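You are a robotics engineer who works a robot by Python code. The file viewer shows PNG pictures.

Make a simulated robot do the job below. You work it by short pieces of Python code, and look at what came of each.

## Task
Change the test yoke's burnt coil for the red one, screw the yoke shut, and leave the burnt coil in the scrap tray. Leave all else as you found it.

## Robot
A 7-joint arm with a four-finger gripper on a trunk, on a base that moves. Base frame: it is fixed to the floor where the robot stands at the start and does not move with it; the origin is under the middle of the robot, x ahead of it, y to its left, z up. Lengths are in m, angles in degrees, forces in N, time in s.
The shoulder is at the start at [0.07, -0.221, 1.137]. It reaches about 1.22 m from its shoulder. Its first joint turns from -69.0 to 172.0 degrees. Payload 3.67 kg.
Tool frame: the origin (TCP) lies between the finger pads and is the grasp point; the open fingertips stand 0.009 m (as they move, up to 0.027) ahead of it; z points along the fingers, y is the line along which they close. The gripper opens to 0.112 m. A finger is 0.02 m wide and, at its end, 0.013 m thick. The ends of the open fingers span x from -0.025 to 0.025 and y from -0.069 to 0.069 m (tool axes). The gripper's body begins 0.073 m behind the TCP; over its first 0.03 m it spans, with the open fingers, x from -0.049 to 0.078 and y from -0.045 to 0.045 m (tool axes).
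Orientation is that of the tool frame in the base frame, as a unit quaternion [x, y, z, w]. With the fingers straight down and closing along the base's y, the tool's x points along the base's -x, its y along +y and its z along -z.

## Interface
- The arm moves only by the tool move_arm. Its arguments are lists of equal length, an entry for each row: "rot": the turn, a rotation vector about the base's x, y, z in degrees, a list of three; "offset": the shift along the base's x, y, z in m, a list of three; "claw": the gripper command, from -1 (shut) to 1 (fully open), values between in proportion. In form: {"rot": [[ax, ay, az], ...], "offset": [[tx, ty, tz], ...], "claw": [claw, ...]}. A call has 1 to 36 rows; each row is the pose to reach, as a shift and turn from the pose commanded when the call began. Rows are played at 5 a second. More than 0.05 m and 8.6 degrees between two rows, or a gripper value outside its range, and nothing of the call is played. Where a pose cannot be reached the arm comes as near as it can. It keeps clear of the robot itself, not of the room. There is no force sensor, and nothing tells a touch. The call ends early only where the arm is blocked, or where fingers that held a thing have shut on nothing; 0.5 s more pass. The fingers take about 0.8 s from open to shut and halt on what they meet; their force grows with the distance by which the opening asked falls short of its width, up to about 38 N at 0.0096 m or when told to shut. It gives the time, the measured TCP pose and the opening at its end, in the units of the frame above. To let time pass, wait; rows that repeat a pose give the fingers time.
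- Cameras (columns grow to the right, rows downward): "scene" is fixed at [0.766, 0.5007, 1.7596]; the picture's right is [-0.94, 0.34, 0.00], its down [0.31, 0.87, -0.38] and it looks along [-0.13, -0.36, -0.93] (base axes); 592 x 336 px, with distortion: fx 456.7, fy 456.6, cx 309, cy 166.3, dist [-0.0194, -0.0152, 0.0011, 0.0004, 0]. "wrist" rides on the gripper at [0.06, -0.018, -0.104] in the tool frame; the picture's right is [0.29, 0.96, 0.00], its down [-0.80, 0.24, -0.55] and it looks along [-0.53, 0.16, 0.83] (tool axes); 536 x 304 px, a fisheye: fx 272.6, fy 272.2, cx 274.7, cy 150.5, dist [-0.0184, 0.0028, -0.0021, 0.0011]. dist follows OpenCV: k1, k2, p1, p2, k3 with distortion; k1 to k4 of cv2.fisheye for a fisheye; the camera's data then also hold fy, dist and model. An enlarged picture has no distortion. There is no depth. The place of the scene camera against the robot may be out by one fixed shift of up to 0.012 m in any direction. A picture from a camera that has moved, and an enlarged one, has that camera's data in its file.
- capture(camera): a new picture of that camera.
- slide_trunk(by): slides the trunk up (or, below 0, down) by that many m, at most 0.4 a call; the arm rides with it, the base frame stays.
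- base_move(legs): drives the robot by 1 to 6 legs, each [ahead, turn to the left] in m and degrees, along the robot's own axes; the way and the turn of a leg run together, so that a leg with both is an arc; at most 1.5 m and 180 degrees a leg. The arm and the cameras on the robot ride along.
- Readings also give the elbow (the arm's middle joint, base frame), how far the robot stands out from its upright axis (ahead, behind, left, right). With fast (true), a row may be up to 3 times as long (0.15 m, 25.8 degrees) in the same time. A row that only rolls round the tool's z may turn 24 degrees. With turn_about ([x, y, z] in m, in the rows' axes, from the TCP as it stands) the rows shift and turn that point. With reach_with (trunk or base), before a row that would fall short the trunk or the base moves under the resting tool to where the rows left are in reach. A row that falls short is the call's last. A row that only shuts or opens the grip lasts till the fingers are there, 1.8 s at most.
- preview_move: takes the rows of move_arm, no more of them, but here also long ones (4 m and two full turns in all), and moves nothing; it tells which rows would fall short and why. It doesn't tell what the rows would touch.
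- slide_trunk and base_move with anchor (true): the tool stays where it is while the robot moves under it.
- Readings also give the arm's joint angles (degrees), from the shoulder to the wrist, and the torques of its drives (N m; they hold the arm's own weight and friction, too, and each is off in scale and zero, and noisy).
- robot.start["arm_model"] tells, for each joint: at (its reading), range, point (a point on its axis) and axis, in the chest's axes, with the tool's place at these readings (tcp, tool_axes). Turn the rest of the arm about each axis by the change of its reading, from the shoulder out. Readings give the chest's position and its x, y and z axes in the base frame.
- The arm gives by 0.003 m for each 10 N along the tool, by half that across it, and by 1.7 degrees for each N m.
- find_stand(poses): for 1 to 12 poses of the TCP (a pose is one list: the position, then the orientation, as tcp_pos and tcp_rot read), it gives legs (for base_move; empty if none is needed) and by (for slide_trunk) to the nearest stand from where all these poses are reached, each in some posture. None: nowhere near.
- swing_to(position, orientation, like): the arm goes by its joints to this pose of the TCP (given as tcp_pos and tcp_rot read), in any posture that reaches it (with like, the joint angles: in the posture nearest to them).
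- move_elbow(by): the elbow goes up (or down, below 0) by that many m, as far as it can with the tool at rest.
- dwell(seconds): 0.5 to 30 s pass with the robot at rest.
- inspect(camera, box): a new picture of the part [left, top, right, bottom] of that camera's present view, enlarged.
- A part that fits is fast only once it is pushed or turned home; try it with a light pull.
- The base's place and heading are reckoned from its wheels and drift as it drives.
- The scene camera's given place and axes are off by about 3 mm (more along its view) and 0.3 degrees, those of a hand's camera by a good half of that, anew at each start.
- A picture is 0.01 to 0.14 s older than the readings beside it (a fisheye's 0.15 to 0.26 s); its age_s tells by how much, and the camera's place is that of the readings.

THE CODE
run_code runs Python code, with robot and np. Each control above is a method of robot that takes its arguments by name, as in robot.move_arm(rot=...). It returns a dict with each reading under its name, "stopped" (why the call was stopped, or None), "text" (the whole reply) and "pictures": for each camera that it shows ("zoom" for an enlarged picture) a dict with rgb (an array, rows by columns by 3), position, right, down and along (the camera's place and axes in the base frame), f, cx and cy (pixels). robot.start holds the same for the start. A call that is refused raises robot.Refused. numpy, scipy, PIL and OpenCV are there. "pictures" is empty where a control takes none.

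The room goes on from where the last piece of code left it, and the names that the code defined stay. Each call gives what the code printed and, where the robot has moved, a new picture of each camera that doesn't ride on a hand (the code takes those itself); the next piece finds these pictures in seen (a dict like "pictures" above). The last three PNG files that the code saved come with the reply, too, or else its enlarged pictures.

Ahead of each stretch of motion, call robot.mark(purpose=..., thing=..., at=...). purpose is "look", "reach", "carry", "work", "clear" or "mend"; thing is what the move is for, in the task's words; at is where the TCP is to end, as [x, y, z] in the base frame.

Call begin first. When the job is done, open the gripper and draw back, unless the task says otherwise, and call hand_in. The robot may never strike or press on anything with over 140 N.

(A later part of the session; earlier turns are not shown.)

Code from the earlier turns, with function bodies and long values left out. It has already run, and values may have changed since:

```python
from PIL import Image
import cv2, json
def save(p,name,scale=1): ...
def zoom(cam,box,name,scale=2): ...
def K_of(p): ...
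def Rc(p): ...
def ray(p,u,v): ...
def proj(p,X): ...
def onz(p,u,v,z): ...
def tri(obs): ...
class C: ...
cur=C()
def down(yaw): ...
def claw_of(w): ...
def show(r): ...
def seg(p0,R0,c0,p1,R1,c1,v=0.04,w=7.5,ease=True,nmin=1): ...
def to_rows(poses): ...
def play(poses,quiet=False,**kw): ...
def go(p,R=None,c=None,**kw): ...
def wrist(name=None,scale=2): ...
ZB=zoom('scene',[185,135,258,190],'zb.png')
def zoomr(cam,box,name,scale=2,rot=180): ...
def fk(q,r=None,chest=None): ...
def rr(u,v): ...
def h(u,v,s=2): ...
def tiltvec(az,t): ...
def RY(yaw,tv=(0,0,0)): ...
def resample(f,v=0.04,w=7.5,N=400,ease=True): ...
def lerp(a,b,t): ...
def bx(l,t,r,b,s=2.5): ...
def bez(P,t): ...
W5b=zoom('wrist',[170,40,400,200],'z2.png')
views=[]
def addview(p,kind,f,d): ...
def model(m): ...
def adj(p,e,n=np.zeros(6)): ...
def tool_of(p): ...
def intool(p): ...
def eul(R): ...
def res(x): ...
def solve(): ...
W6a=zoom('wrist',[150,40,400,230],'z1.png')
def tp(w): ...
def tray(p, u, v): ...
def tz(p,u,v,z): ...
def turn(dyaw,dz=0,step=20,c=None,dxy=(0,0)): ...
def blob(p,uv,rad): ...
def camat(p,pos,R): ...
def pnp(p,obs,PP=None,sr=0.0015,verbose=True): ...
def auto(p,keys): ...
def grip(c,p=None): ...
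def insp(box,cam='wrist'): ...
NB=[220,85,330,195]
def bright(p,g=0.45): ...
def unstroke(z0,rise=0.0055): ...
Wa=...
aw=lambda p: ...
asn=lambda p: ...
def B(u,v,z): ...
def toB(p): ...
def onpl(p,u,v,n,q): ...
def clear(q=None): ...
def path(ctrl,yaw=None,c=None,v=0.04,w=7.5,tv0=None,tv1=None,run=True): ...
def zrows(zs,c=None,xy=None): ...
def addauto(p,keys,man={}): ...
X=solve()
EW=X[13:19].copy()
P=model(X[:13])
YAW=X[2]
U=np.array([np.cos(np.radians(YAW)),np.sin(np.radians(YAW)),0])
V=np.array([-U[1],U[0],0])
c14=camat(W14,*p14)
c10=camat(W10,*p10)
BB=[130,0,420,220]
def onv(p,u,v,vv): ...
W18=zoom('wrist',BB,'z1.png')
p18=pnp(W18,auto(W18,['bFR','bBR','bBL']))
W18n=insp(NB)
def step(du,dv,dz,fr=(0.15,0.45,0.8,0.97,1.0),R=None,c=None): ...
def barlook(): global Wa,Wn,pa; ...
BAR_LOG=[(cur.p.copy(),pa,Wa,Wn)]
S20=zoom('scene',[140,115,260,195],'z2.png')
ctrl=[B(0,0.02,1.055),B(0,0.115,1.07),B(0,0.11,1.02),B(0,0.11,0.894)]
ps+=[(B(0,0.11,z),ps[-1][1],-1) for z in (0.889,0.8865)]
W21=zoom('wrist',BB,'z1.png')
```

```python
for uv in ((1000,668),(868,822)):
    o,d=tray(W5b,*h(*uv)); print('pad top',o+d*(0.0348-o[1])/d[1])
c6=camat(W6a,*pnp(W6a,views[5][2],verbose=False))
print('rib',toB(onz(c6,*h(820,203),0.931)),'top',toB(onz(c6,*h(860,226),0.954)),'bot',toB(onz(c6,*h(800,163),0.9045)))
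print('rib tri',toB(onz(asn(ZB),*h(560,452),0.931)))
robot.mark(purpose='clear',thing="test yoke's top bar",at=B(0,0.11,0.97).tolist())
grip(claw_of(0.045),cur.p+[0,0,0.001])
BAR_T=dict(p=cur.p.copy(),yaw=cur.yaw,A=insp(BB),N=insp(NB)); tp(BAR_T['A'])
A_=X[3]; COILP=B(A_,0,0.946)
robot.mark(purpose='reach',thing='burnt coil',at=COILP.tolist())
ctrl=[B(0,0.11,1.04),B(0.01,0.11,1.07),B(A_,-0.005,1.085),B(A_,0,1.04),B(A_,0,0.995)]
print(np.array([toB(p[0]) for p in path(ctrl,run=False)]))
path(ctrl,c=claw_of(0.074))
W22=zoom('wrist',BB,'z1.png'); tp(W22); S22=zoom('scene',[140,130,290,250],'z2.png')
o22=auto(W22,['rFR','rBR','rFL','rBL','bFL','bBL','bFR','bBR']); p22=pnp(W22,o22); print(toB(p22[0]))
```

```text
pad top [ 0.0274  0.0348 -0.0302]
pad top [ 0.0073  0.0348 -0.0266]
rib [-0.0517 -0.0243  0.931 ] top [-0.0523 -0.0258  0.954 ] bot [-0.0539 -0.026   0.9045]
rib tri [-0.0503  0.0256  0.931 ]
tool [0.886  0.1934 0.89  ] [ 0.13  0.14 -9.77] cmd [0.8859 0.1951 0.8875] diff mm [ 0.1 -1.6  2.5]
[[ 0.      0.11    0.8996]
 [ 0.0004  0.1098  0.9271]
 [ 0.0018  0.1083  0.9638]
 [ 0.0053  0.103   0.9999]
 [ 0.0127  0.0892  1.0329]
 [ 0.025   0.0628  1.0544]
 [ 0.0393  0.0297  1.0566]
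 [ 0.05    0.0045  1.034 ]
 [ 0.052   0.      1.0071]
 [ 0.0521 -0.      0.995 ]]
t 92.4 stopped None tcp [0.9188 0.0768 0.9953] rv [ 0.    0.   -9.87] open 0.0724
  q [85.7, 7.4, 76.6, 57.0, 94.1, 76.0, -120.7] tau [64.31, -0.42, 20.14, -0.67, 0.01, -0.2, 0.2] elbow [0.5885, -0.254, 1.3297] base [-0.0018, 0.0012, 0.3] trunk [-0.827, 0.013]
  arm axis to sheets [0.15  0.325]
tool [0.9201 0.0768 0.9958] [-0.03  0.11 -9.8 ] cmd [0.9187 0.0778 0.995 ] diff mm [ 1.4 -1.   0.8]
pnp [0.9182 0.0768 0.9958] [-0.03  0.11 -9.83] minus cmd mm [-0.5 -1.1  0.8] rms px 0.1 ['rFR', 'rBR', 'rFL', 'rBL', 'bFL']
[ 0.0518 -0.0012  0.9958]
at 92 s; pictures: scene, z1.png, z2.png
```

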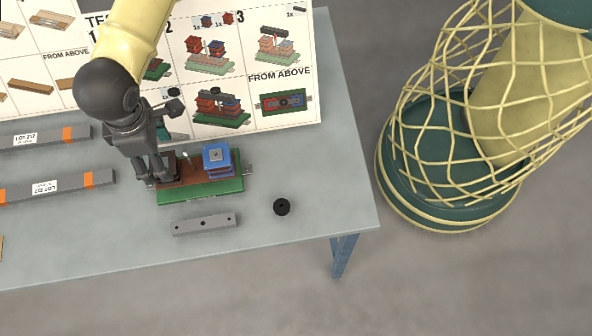

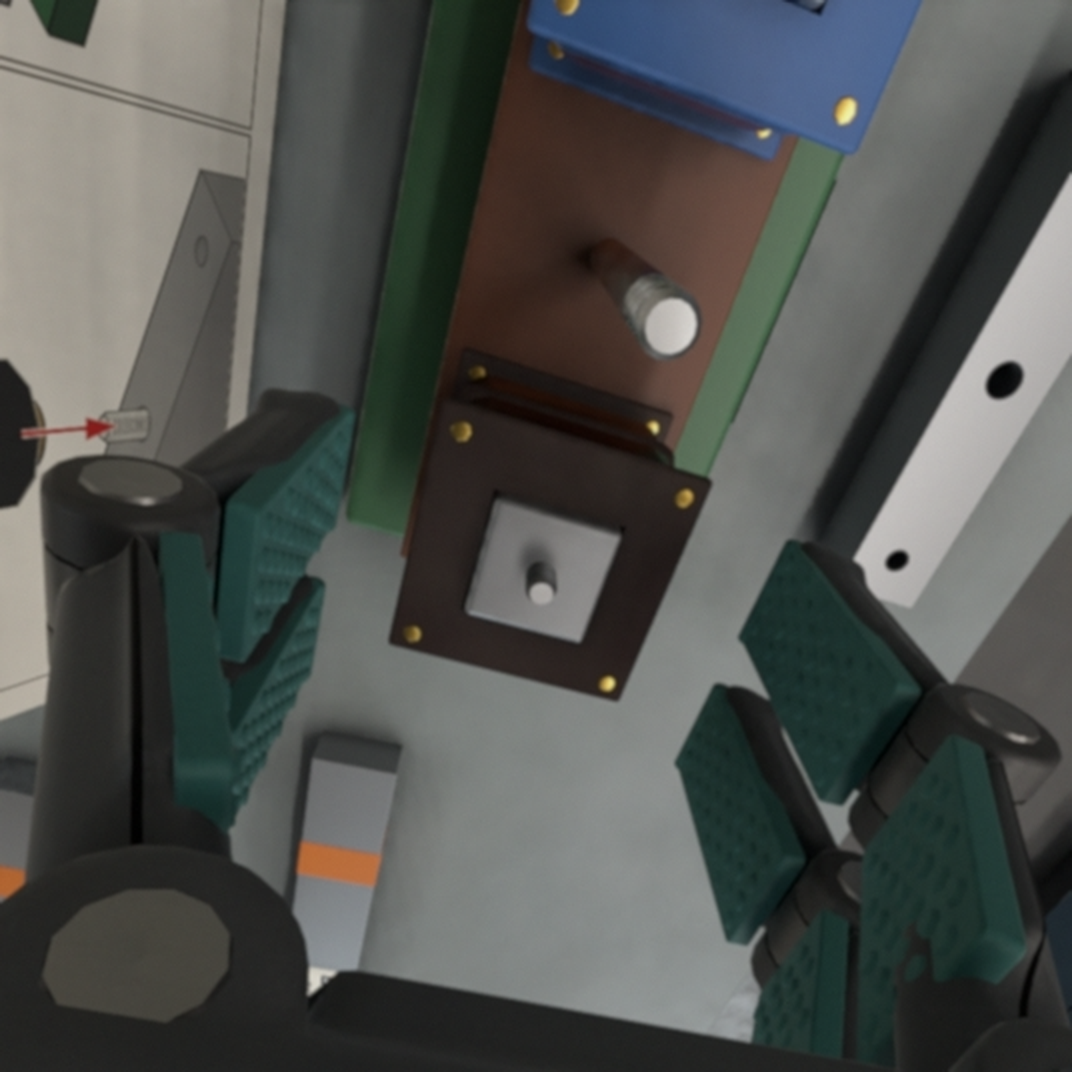

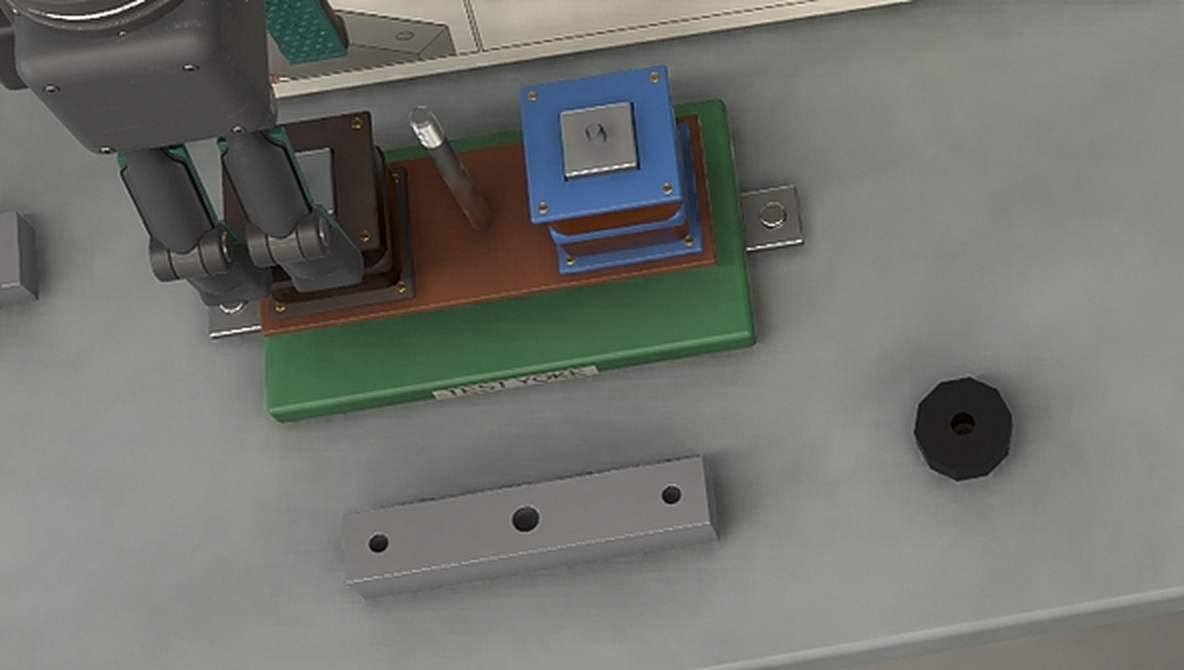

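```python
W22s=insp([225,60,345,170])
COILP=B(A_+0.0002,0.001,0.942); Rc_=RY(YAW); cur.yaw=YAW
play([(COILP+[0,0,dz],Rc_,claw_of(w)) for dz,w in ((0.044,.074),(0.026,.074),(0.011,.072),(0.003,.067),(0,.062))])
W23=zoom('wrist',BB,'z1.png'); tp(W23)
p23=pnp(W23,auto(W23,['rFR','rBR','rFL','rBL'])); print(toB(p23[0]))
e=toB(p23[0])-[A_,0,0]
if abs(e[0])<0.003 and abs(e[1])<0.003:
    pp=cur.p-0.7*e[1]*V
    play([(pp,Rc_,-1),(pp,Rc_,-1)])
    CB=[110,0,440,200]
    W24=zoom('wrist',CB,'z2.png'); tp(W24); p24=pnp(W24,auto(W24,['rFR','rBR','rFL','rBL'])); print(toB(p24[0]))
```

```text
t 93.8 stopped None tcp [0.9194 0.0783 0.9409] rv [-0.12  0.1  -9.87] open 0.0621
  q [82.3, 5.7, 75.4, 53.2, 93.2, 73.4, -122.2] tau [64.88, -0.38, 18.86, -1.15, 0.02, -0.22, 0.05] elbow [0.5853, -0.2391, 1.2992] base [-0.0018, 0.0012, 0.3] trunk [-0.827, 0.013]
tool [0.9194 0.0792 0.9415] [-0.02  0.23 -9.75] cmd [0.919  0.0788 0.942 ] diff mm [ 0.3  0.4 -0.5]
pnp [0.9205 0.0787 0.9417] [-0.01  0.25 -9.78] minus cmd mm [ 1.5 -0.1 -0.3] rms px 0.1 ['rFR', 'rBR', 'rFL', 'rBL']
[0.0538 0.0011 0.9417]
t 94.5 stopped None tcp [0.9188 0.077  0.9417] rv [-0.12  0.1  -9.87] open 0.0498
  q [82.4, 5.8, 75.4, 53.2, 93.2, 73.4, -122.3] tau [65.7, 0.14, 20.53, -0.84, 0.01, -0.08, 0.04] elbow [0.5871, -0.2394, 1.3028] base [-0.0018, 0.0012, 0.3] trunk [-0.827, 0.013]
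tool [0.9193 0.0773 0.9415] [-0.12  0.32 -9.77] cmd [0.9189 0.078  0.942 ] diff mm [ 0.4 -0.7 -0.5]
pnp [0.9198 0.0779 0.9416] [-0.11  0.33 -9.81] minus cmd mm [ 0.9 -0.2 -0.4] rms px 0.14 ['rFR', 'rBR', 'rFL', 'rBL']
[0.0532 0.0002 0.9416]
at 95 s; pictures: scene, z1.png, z2.png
```

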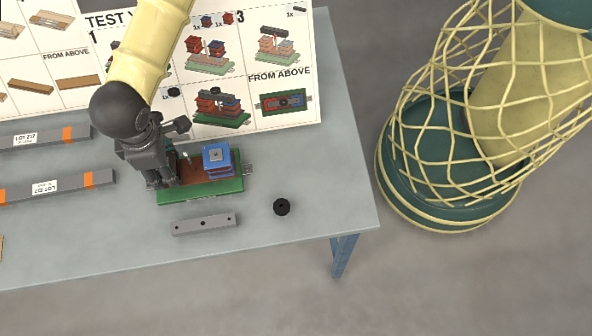

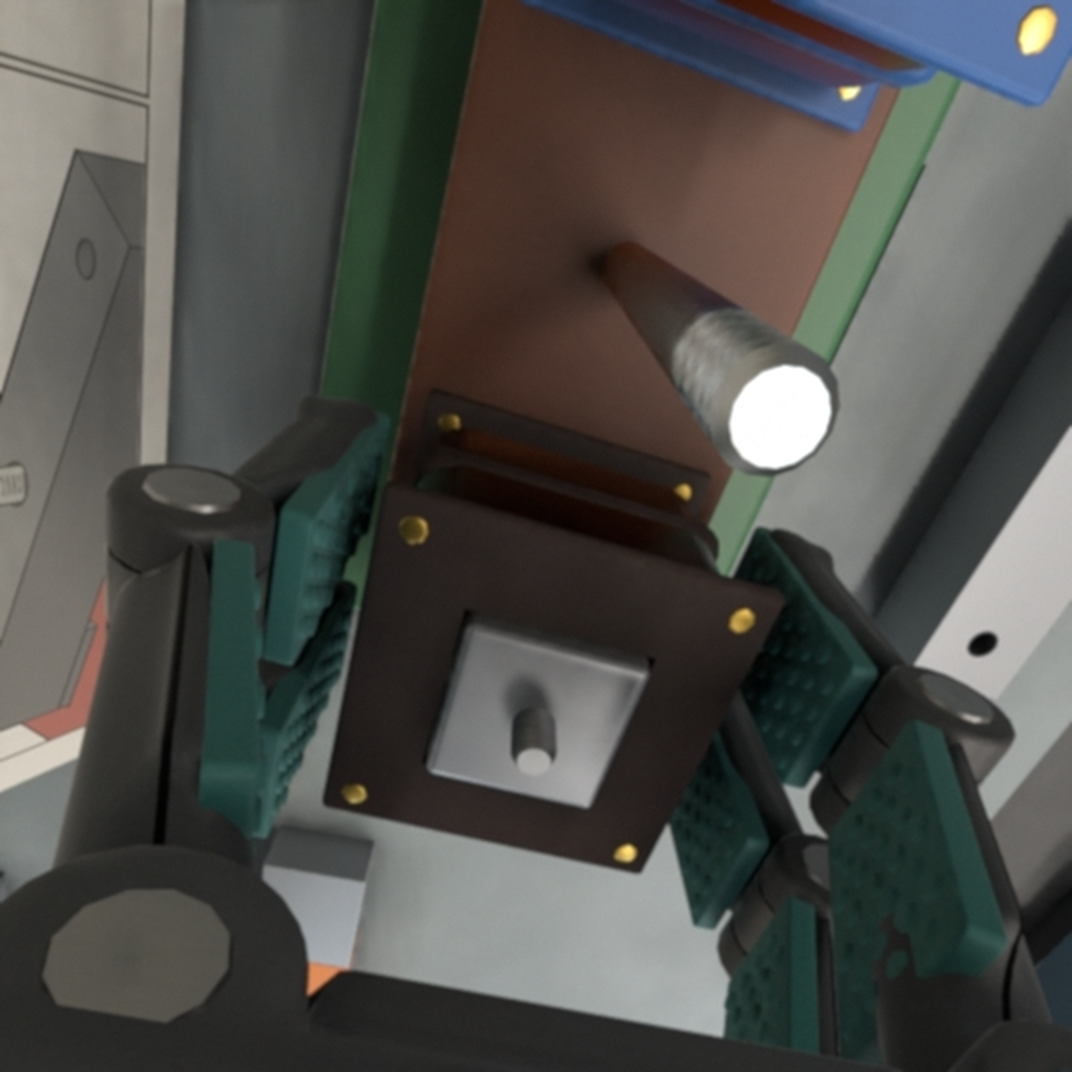

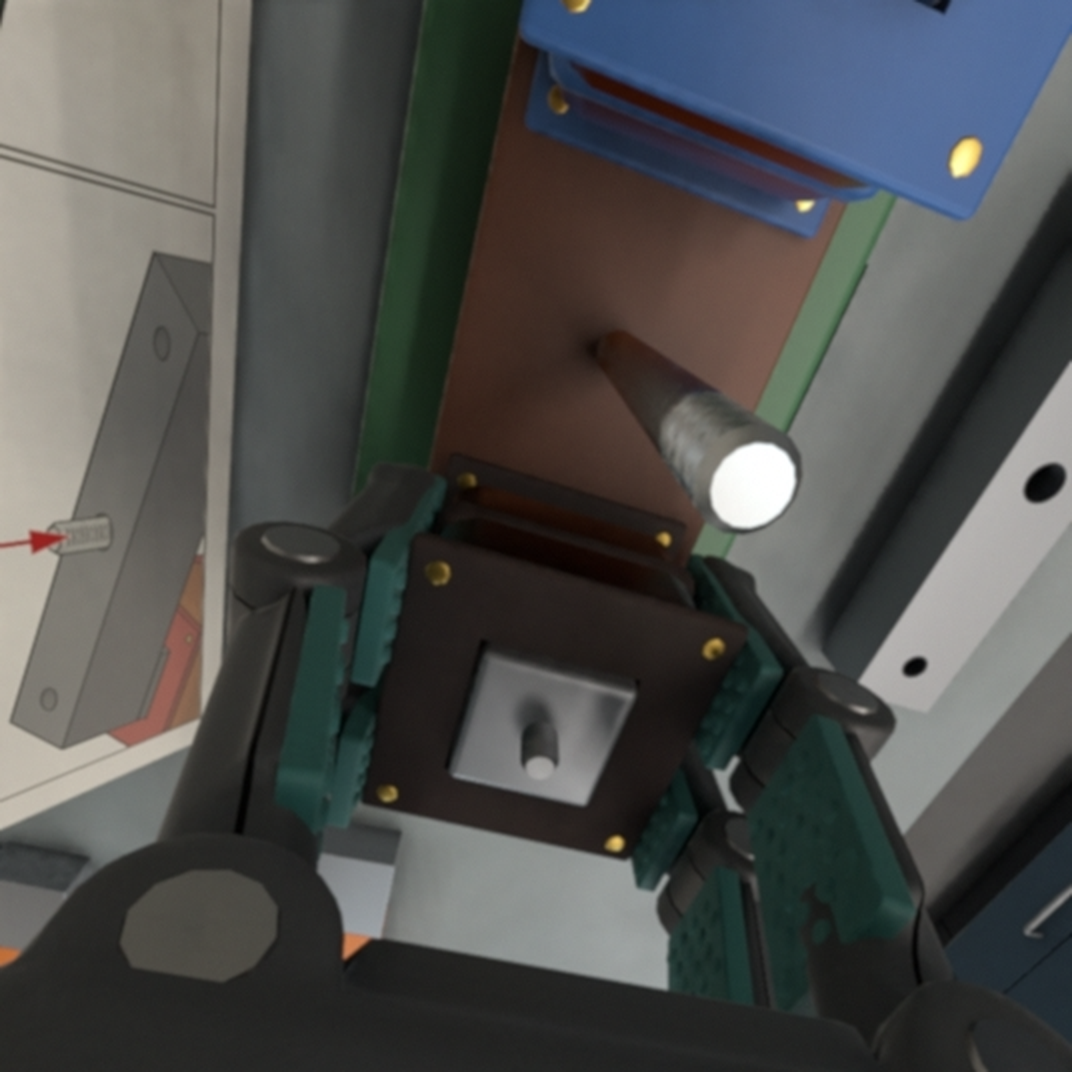

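```python
t=tri([(c14,*h(535.5,660)),(c10,*h(531,471.5)),(camat(W22,*p22),*h(670,326.5)),(camat(W23,*p23),*h(780.5,417)),(camat(W18,*p18),*h(538.5,705)),(camat(W24,*p24),*h(752.5,486))]); print('stud',toB(t[0]),t[1]); P['stud']=t[0]
t=tri([(camat(W22,*p22),*h(540.5,593)),(camat(W23,*p23),*h(533.5,761)),(asn(S20),*h(263,392))]); print('pin',toB(t[0]),t[1]); P['pinR']=t[0]
def disc(p,uv,rad):
    im=p['rgb'].astype(float).mean(2); u,v=uv; x0,y0=max(0,int(u-rad*1.6)),max(0,int(v-rad*1.6)); s=cv2.GaussianBlur(im[y0:int(v+rad*1.6)+2,x0:int(u+rad*1.6)+2],(0,0),0.7)
    c=s[int(round(v))-y0,int(round(u))-x0]; m=(np.abs(s-c)<0.13*c+4).astype(np.uint8)
    k=max(3,int(rad*0.9)|1); m=cv2.morphologyEx(m,cv2.MORPH_OPEN,cv2.getStructuringElement(cv2.MORPH_ELLIPSE,(k,k)))
    n,lab,st,ce=cv2.connectedComponentsWithStats(m); l=lab[int(round(v))-y0,int(round(u))-x0]
    if l==0 or not 0.6<st[l,4]/(np.pi*rad**2)<1.7: return None
    return x0+ce[l][0],y0+ce[l][1]
def legobs(p,keys=('bFL','bBL')):
    o=auto(p,keys); q=adj(p,EW); d=np.linalg.norm(P['stud']-q['position']); b=disc(p,proj(q,P['stud'])[0],p['f']*0.003/d*1.15)
    if b: o['stud']=b
    return o
CB=[100,0,450,160]
def leglook(name='z1.png'):
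    global Wa,pa
    Wa=zoom('wrist',CB,name); tp(Wa); pa=pnp(Wa,legobs(Wa)); print('tool B',toB(pa[0]))
leglook(); COIL_ON=dict(A=Wa,pose=pa,p=cur.p.copy(),N=insp([190,70,370,250]))
BURNT=B(-0.26,0.10,0.899)
robot.mark(purpose='carry',thing='burnt coil',at=BURNT.tolist())
step(0,0,26,fr=(0.05,0.18,0.38,0.6,0.82,0.97,1.0)); leglook('z2.png'); COIL_LOG=[(cur.p.copy(),pa,Wa)]
```

```text
stud [0.0001 0.0001 0.9976] [0.0003, 0.0002, 0.0002, 0.0001, 0.0, 0.0003]
pin [0.0528 0.0002 0.9661] [0.0002, 0.0003, 0.0004]
tool [0.9193 0.0773 0.9415] [-0.12  0.32 -9.77] cmd [0.9189 0.078  0.942 ] diff mm [ 0.4 -0.7 -0.5]
pnp [0.9199 0.0777 0.9413] [-0.14  0.29 -9.78] minus cmd mm [ 1.  -0.3 -0.7] rms px 0.1 ['bFL', 'bBL', 'stud']
tool B [0.0534 0.0001 0.9413]
t 96.1 stopped None tcp [0.9186 0.0769 0.9653] rv [-0.12  0.1  -9.87] open 0.0498
  q [84.0, 6.7, 75.8, 55.3, 93.7, 74.5, -121.3] tau [66.2, -3.46, 22.36, 0.71, 1.43, 0.55, 0.08] elbow [0.5892, -0.2484, 1.3157] base [-0.0018, 0.0012, 0.3] trunk [-0.827, 0.013]
tool [0.92   0.0766 0.9657] [-0.1   0.19 -9.85] cmd [0.9189 0.078  0.968 ] diff mm [ 1.1 -1.5 -2.3]
pnp [0.9195 0.0775 0.9655] [-0.1   0.2  -9.85] minus cmd mm [ 0.6 -0.5 -2.5] rms px 0.08 ['bFL', 'bBL', 'stud']
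tool B [ 0.053  -0.0002  0.9655]
at 96 s; pictures: scene, z1.png, z2.png
```

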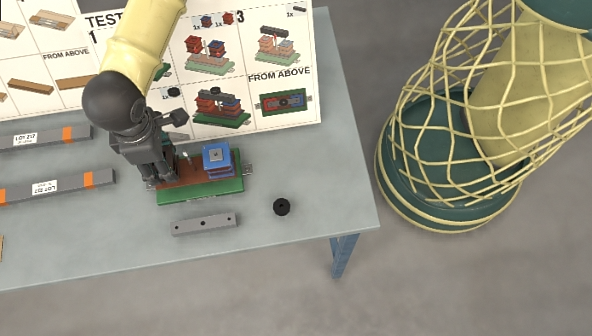

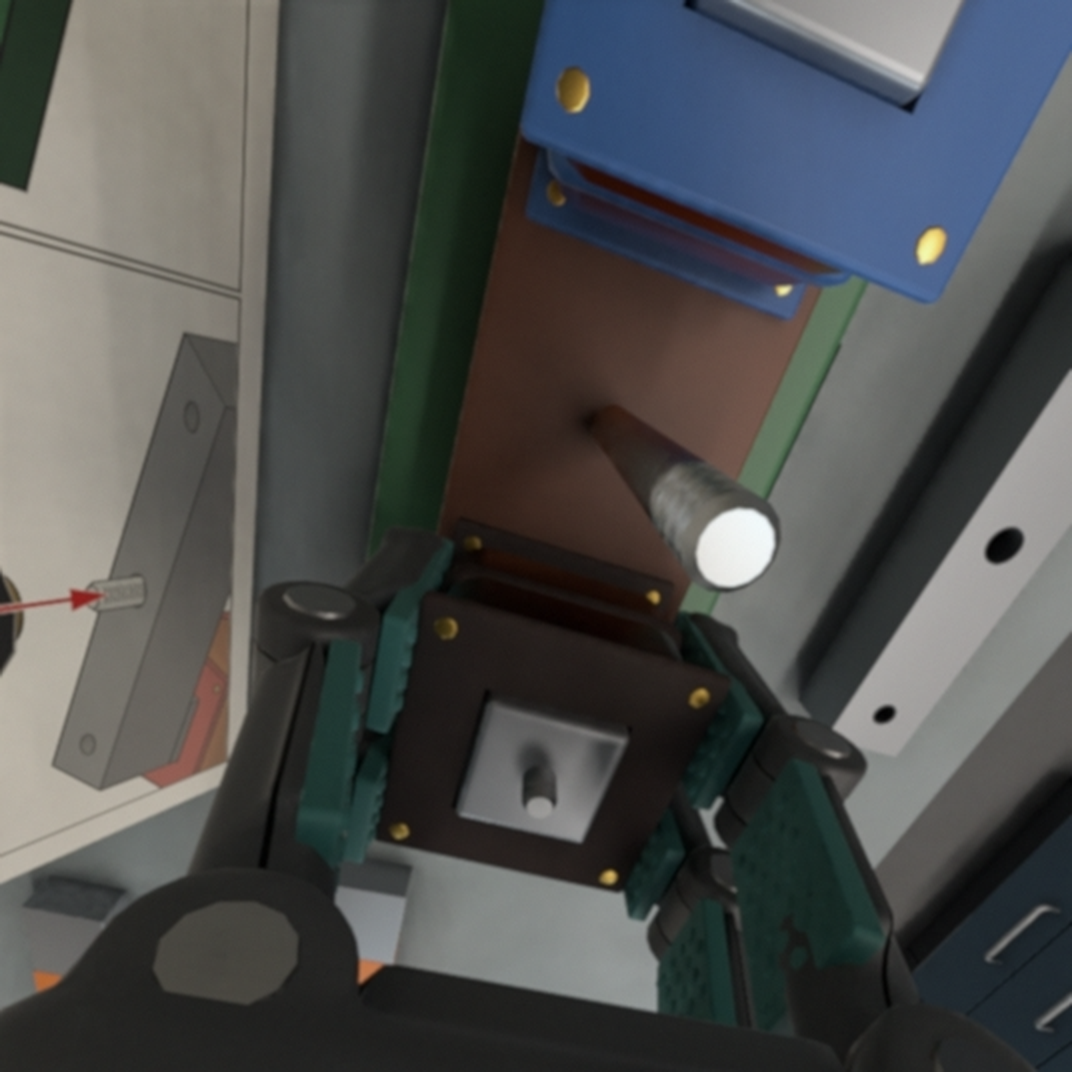

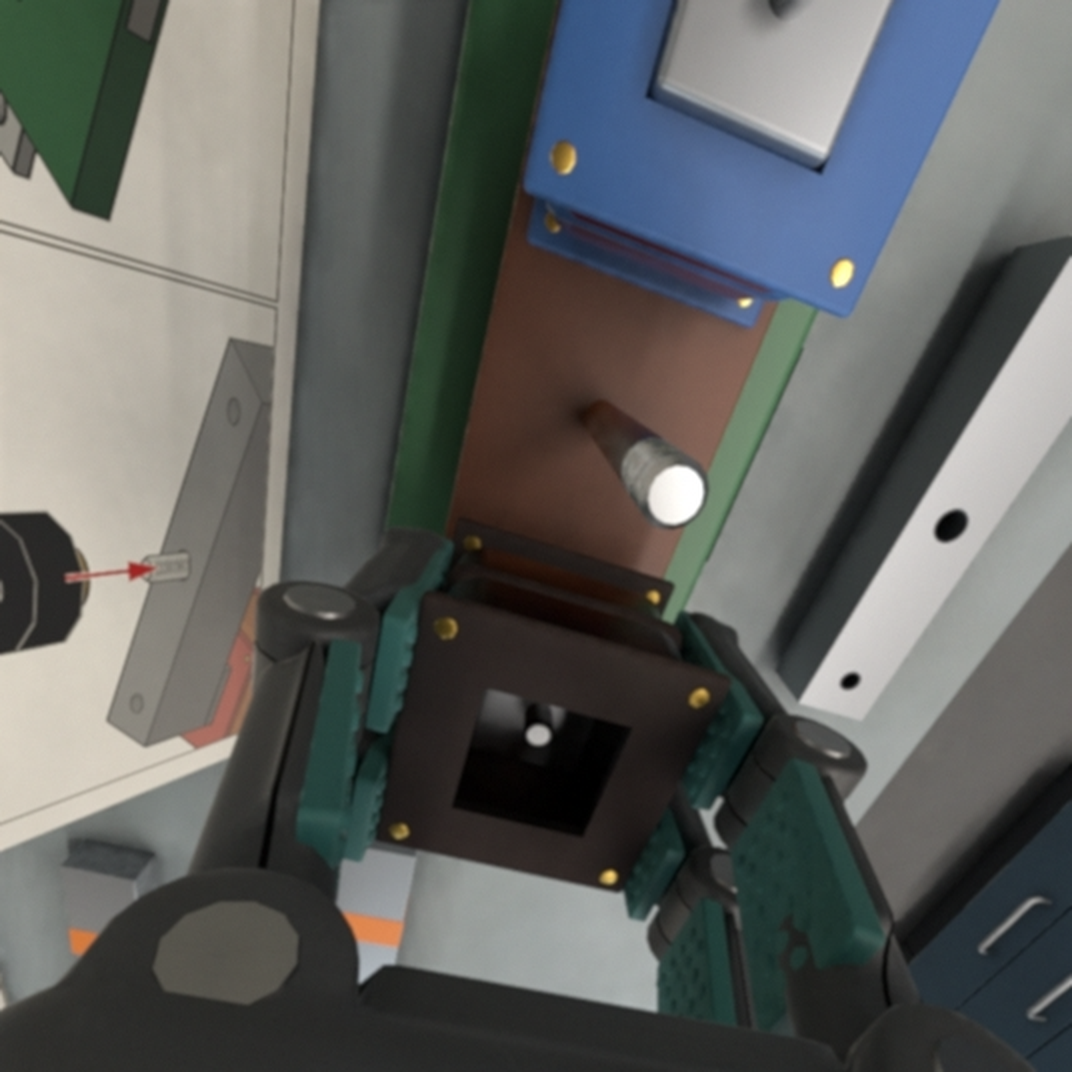

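```python
def jac(q,dz=0.0):
    p,R,_=fk(q); pt=lambda p,R:p+R.apply([0,0,dz]); J=[]
    for i in range(7):
        q2=np.array(q,float); q2[i]+=0.01; p2,R2,_=fk(q2); J.append((pt(p2,R2)-pt(p,R))/np.radians(0.01))
    return np.array(J)
def side(dz=0.02):
    J=jac(cur.r['joint angles'],dz); tau=np.array(cur.r['joint torques'])[4:6]-[0.08,-0.15]
    F=np.linalg.solve(J[4:6,:2],-tau); F=np.array([F@U[:2],F@V[:2]]); print('side force on tool (u,v)',F.round(1)); return F
F=side()
step(0.15*F[0],0.15*F[1],44,fr=(0.04,0.13,0.26,0.4,0.55,0.7,0.85,0.97,1.0)); leglook('z2.png'); COIL_LOG.append((cur.p.copy(),pa,Wa)); side()
S25=zoom('scene',[130,115,250,195],'z3.png')
```

```text
side force on tool (u,v) [ 6.5 -0.6]
t 98.3 stopped None tcp [0.9197 0.0787 1.012 ] rv [-0.14  0.33 -9.87] open 0.0498
  q [86.8, 7.4, 76.7, 57.0, 95.0, 77.0, -120.8] tau [67.4, -0.47, 22.67, -1.34, 0.26, -0.12, -0.02] elbow [0.5875, -0.2551, 1.3433] base [-0.0018, 0.0012, 0.3] trunk [-0.827, 0.013]
tool [0.9207 0.0783 1.0128] [-0.15  0.29 -9.69] cmd [0.9198 0.0778 1.012 ] diff mm [0.9 0.5 0.8]
pnp [0.9214 0.0792 1.0126] [-0.15  0.27 -9.72] minus cmd mm [1.6 1.4 0.6] rms px 0.16 ['bFL', 'bBL', 'stud']
tool B [0.0546 0.0018 1.0126]
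side force on tool (u,v) [ 0.7 -0.3]
at 98 s; pictures: scene, z2.png, z3.png
```

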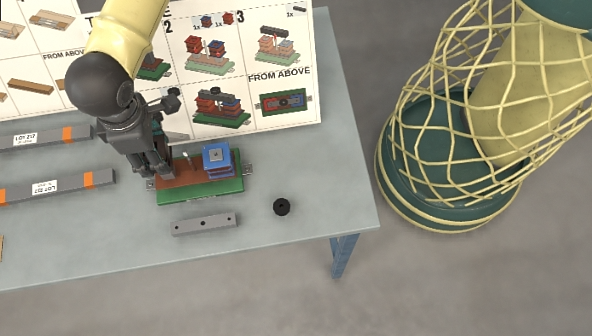

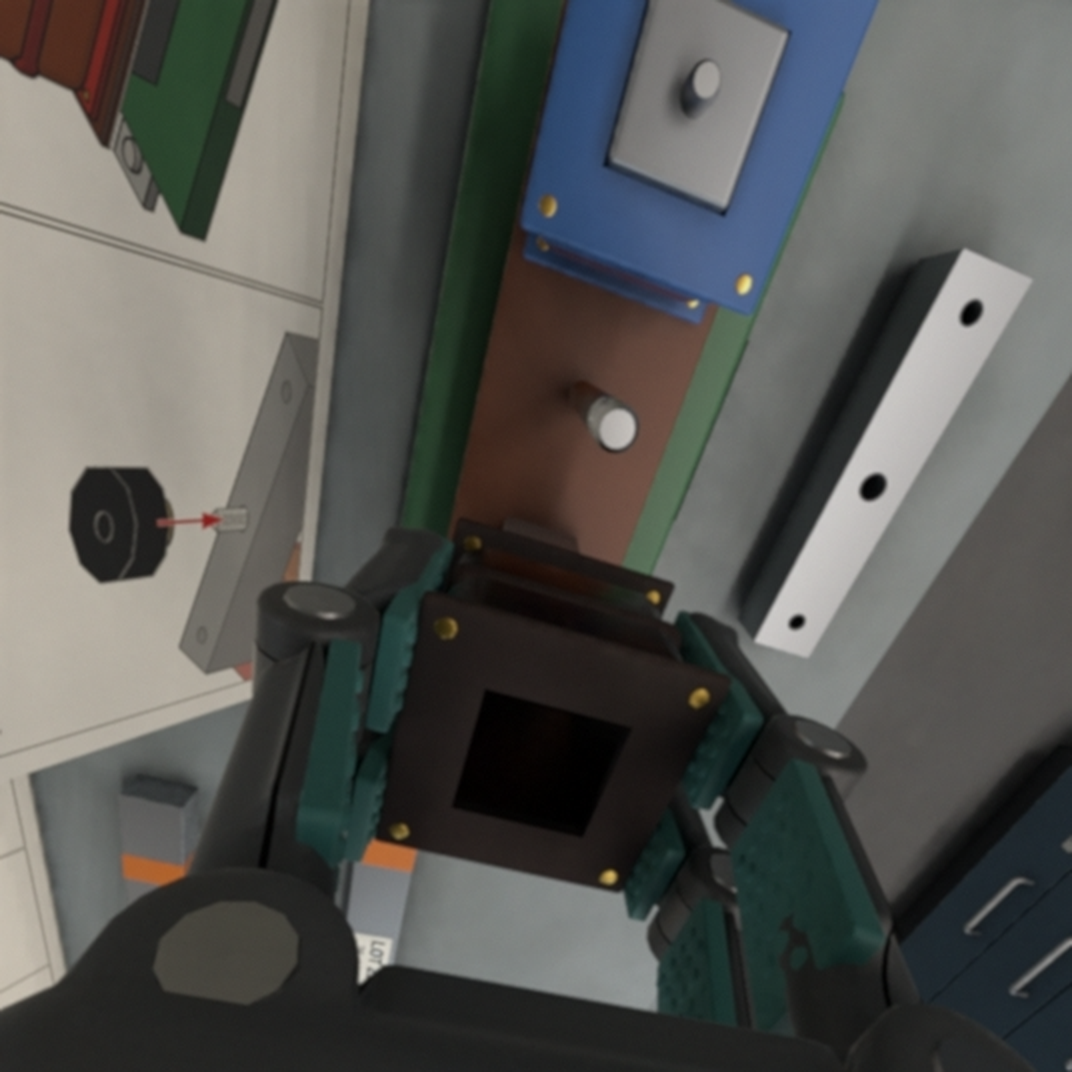

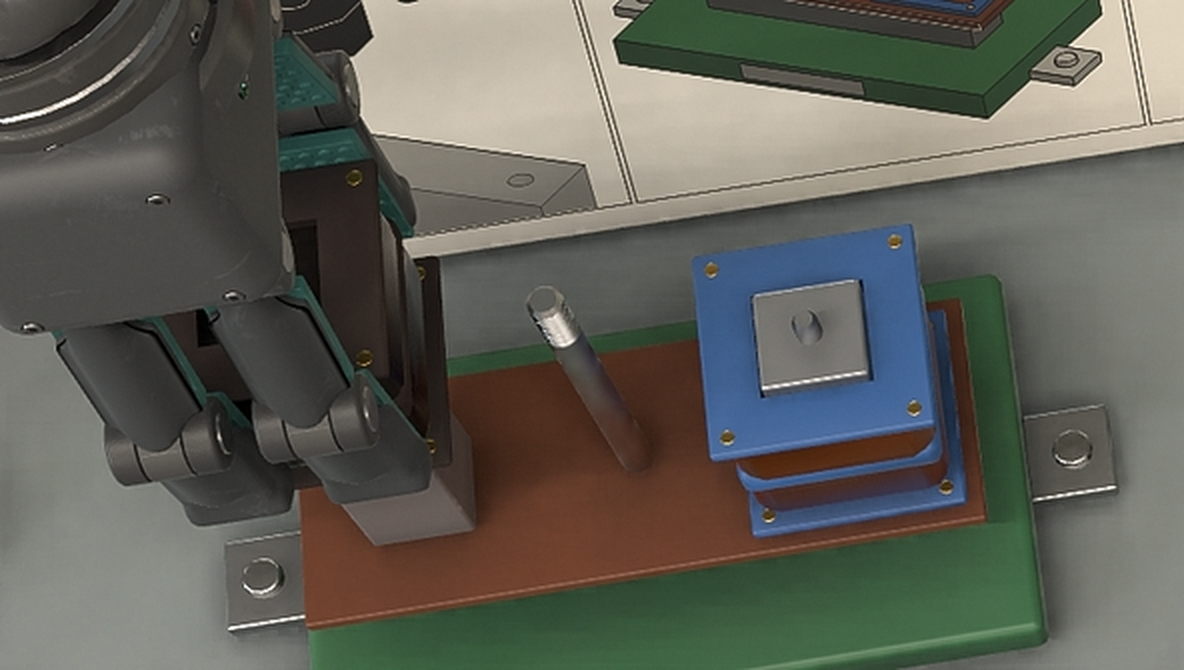

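```python
BURNT=B(-0.27,0.09,0.898)
robot.mark(purpose='carry',thing='burnt coil',at=BURNT.tolist())
ctrl=[B(0.054,0.03,1.06),B(0.0,0.11,1.06),B(-0.27,0.09,1.04),B(-0.27,0.09,0.99),B(-0.27,0.09,0.906)]
ps=path(ctrl,run=False); print(np.array([toB(p[0]) for p in ps]))
ps+=[(B(-0.27,0.09,z),ps[-1][1],-1) for z in (0.9005,0.8975)]
t=robot.preview_move(**to_rows(ps))['text']; print(t)
if t.startswith('every'):
    play(ps); print(clear())
    W26=zoom('wrist',CB,'z1.png'); tp(W26); S26=zoom('scene',[140,125,260,205],'z2.png')
```

```text
[[ 0.0521  0.008   1.0222]
 [ 0.0385  0.0285  1.0376]
 [ 0.0068  0.0498  1.0456]
 [-0.0296  0.0643  1.0469]
 [-0.0675  0.0744  1.0447]
 [-0.1059  0.0814  1.0399]
 [-0.1441  0.0862  1.0324]
 [-0.1818  0.0892  1.0217]
 [-0.2179  0.0906  1.0063]
 [-0.2491  0.0907  0.9827]
 [-0.2669  0.0902  0.9482]
 [-0.2699  0.09    0.919 ]
 [-0.27    0.09    0.906 ]]
every row is in reach
t 101.8 stopped None tcp [0.6157 0.2215 0.8983] rv [-0.01  0.11 -9.76] open 0.0498
  q [82.9, 4.0, 68.5, 91.8, 81.8, 68.5, -79.5] tau [52.06, -1.32, 23.37, 2.07, 0.32, 0.19, 0.01] elbow [0.5862, -0.2259, 1.3007] base [-0.0018, 0.0012, 0.3] trunk [-0.827, 0.013]
[0.112 0.427]
tool [0.616  0.2198 0.8997] [-0.09  0.11 -9.8 ] cmd [0.6164 0.2209 0.8975] diff mm [-0.4 -1.1  2.2]
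at 102 s; pictures: scene, z1.png, z2.png
```

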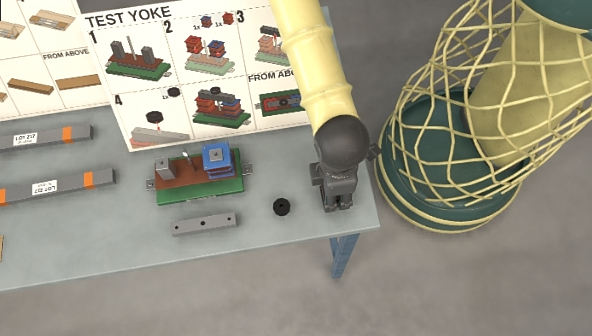

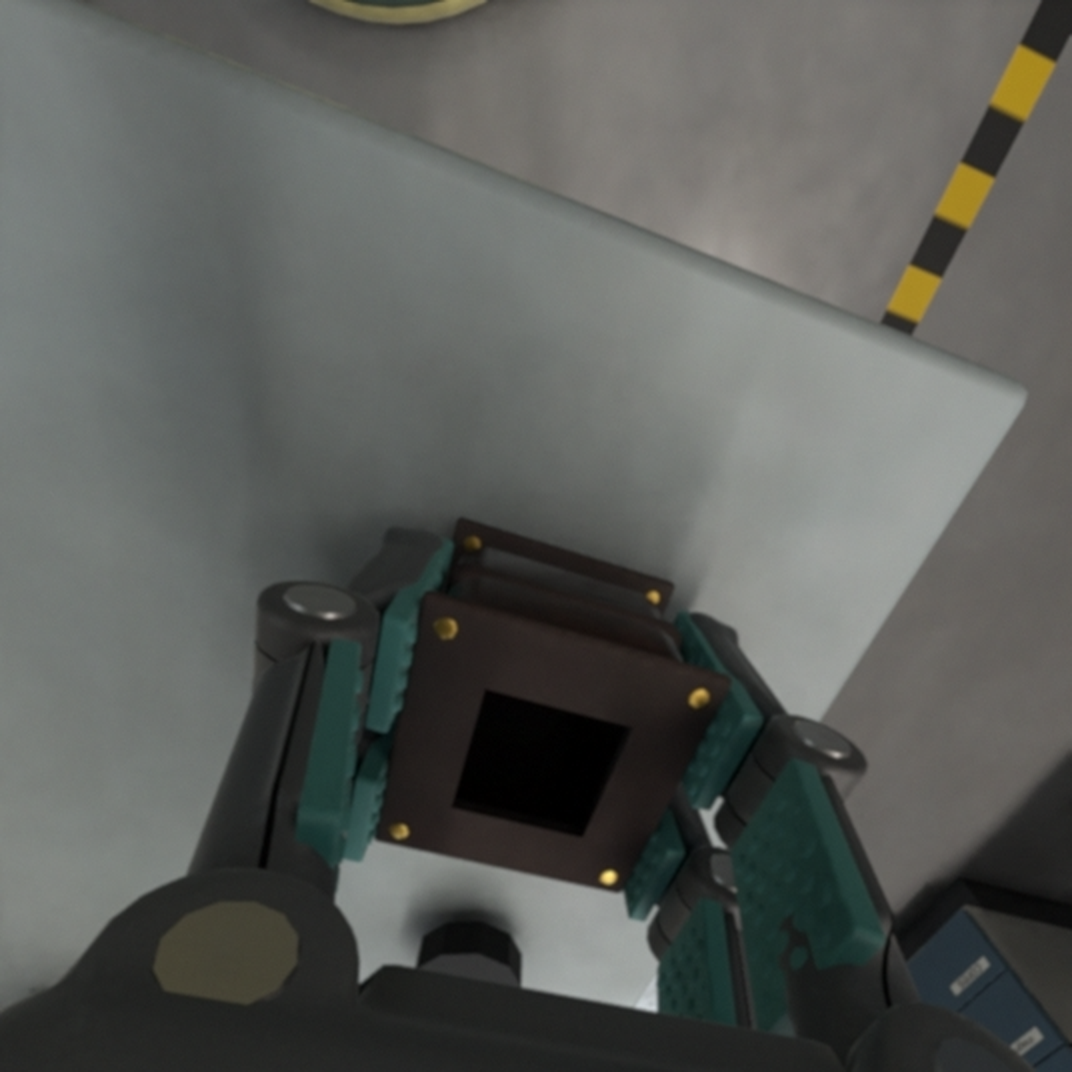

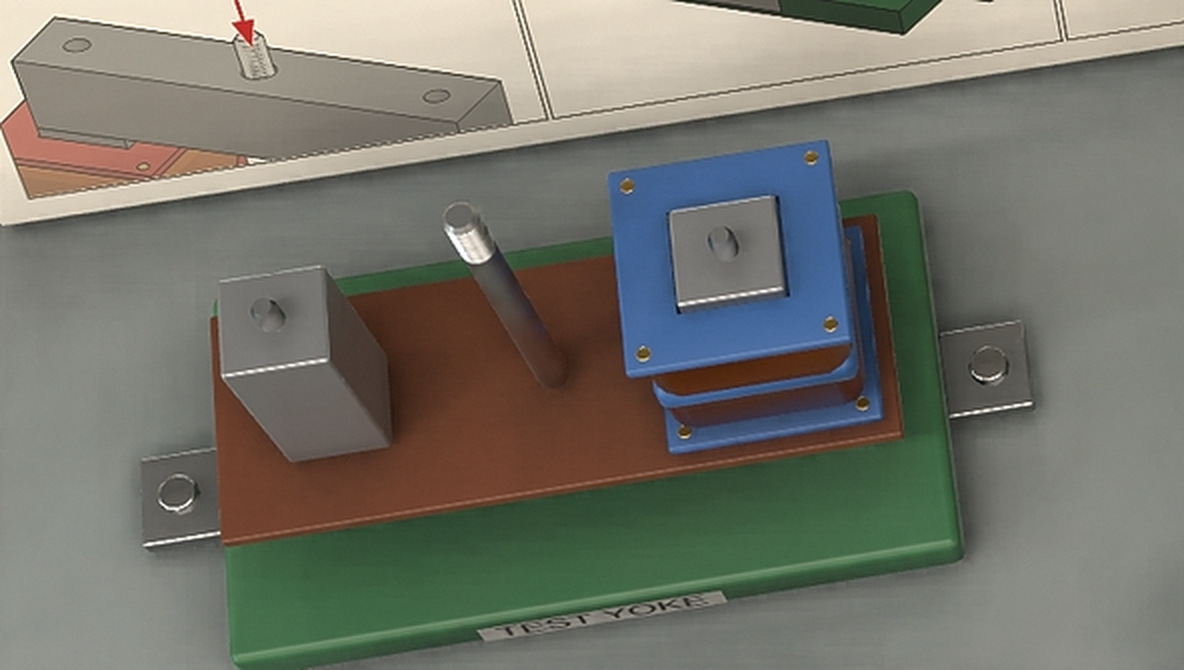

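```python
from scipy.spatial import cKDTree
def boxpts(x,y,z,s=0.008):
    g=[np.linspace(a,b,max(2,int(np.ceil((b-a)/s))+1)) for a,b in (x,y,z)]; return np.array(np.meshgrid(*g)).reshape(3,-1).T
def handpts(w,load=None):
    L=[boxpts((-.033,.033),(-.046,.046),(-.14,-.073)),boxpts((-.058,-.03),(-.022,.022),(-.14,-.08)),boxpts((.03,.085),(-.04,0.0),(-.16,-.095))]
    for s in (1,-1): L.append(boxpts((-.026,.026),sorted((s*w/2,s*(w/2+.028))),(-.073,-.02))); L.append(boxpts((-.026,.026),sorted((s*w/2,s*(w/2+.016))),(-.02,.026)))
    a=np.linspace(0,2*np.pi,30); L.append(np.array([[.042*np.cos(t),.042*np.sin(t),z] for t in a for z in np.arange(-.26,-.13,.008)]))
    if load is not None: L.append(load)
    return np.vstack(L)
OB=[]
for u0,u1,vb,vt in ((-0.277,0.142,-0.082,-0.236),(0.173,0.595,-0.209,-0.365)):
    OB+=[B(u,lerp(vb,vt,t),lerp(0.865,1.13,t)) for u in np.linspace(u0,u1,85) for t in np.linspace(0,1,61)]
for u,vb in ((0.059,-0.082),(-0.194,-0.082),(0.257,-0.209)):
    OB+=[B(u,*lerp(lerp((vb,.865),(vb-.13,1.09),t),(vb-.185,.865),s)) for t in np.linspace(0,1,40) for s in np.linspace(0,1,40)]
OB=np.array(OB); OT=cKDTree(OB)
def check(ps,load=None):
    out=[]; prev=(cur.p,cur.R,cur.c)
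    for p,R,c in ps:
        H=handpts(max(0.05,(c+1)*0.056),load); out.append(min(OT.query(pp+R.apply(H))[0].min() for pp in (p,(p+prev[0])/2))); prev=(p,R,c)
    return np.round(out,3)
ctrl=[B(-0.27,0.09,1.10),B(-0.22,0.02,1.25),B(-0.08,-0.20,1.33),B(0.02,-0.42,1.33),B(0.04,-0.375,1.15),B(0.055,-0.36,0.975)]
ps=path(ctrl,yaw=-52.3,c=claw_of(0.074),run=False,v=0.045)
print(np.c_[np.array([toB(p[0]) for p in ps]),check([(p,R,claw_of(.074)) for p,R,c in ps])])
RC=B(0.1084,-0.3456,0.899)
ps2=[(RC+[0,0,z],RY(-52.3),claw_of(.074)) for z in (0.06,0.04,0.02,0)]
print(check(ps+ps2)[-4:])
print(robot.preview_move(**to_rows(ps+ps2))['text'])
```

```text
[[-0.2699  0.0898  0.9121  0.12  ]
 [-0.2687  0.0882  0.9454  0.124 ]
 [-0.2649  0.0826  0.9892  0.137 ]
 [-0.2582  0.0726  1.0319  0.152 ]
 [-0.2484  0.0578  1.0725  0.161 ]
 [-0.2357  0.0381  1.1102  0.166 ]
 [-0.2204  0.014   1.1442  0.162 ]
 [-0.203  -0.0137  1.1741  0.152 ]
 [-0.1839 -0.0445  1.1998  0.138 ]
 [-0.1637 -0.0775  1.2214  0.12  ]
 [-0.1424 -0.1123  1.2388  0.106 ]
 [-0.1204 -0.1486  1.2519  0.1   ]
 [-0.0977 -0.1858  1.2603  0.101 ]
 [-0.0744 -0.2234  1.2633  0.106 ]
 [-0.0508 -0.2608  1.2597  0.104 ]
 [-0.0274 -0.2964  1.2478  0.092 ]
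 [-0.0052 -0.3276  1.2256  0.077 ]
 [ 0.0138 -0.3506  1.1929  0.068 ]
 [ 0.0282 -0.3636  1.1532  0.066 ]
 [ 0.0384 -0.3684  1.1103  0.066 ]
 [ 0.0455 -0.3679  1.0665  0.065 ]
 [ 0.0506 -0.3645  1.0225  0.059 ]
 [ 0.0537 -0.3613  0.9895  0.056 ]
 [ 0.055  -0.36    0.975   0.056 ]]
[0.007 0.009 0.01  0.017]
every row is in reach
at 102 s; pictures: scene
```

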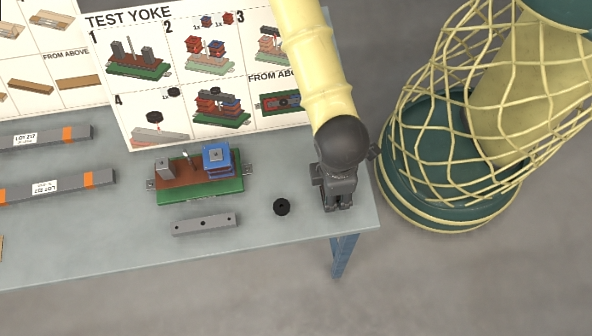

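```python
robot.mark(purpose='clear',thing='burnt coil',at=B(-0.27,0.09,0.98).tolist())
grip(claw_of(0.074),cur.p+[0,0,0.001]); BURNT_T=dict(p=cur.p.copy(),yaw=cur.yaw)
robot.mark(purpose='reach',thing='red coil',at=RC.tolist())
ctrl=[B(-0.27,0.09,1.10),B(-0.22,0.02,1.23),B(-0.08,-0.20,1.30),B(0.02,-0.42,1.31),B(0.045,-0.365,1.15),B(0.068,-0.335,0.975)]
ps=path(ctrl,yaw=-52.3,run=False,v=0.045); cl=check(ps); print(cl)
if cl.min()>0.035:
    path(ctrl,yaw=-52.3,v=0.045)
    W27=wrist('z1.png',2.5); tp(W27); W27a=zoom('wrist',[130,0,420,260],'z2.png'); S27=zoom('scene',[290,160,390,240],'z3.png')
```

```text
[0.12  0.124 0.137 0.151 0.159 0.162 0.156 0.146 0.13  0.112 0.093 0.083
 0.082 0.087 0.087 0.077 0.063 0.055 0.054 0.052 0.048 0.048 0.044 0.04 ]
t 107.9 stopped None tcp [ 0.8773 -0.2556  0.9768] rv [ -0.2    0.16 -52.21] open 0.0737
  q [87.4, 37.9, 73.1, 77.0, 92.2, 71.7, -88.8] tau [57.52, 1.63, 23.83, -0.23, -0.07, -0.16, 0.18] elbow [0.5001, -0.5155, 1.351] base [-0.0018, 0.0012, 0.3] trunk [-0.827, 0.013]
  arm axis to sheets [0.12  0.128]
tool [ 0.8784 -0.2557  0.9762] [ -0.26   0.01 -52.1 ] cmd [ 0.8778 -0.255   0.975 ] diff mm [ 0.6 -0.6  1.2]
at 108 s; pictures: scene, z1.png, z2.png, z3.png
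```

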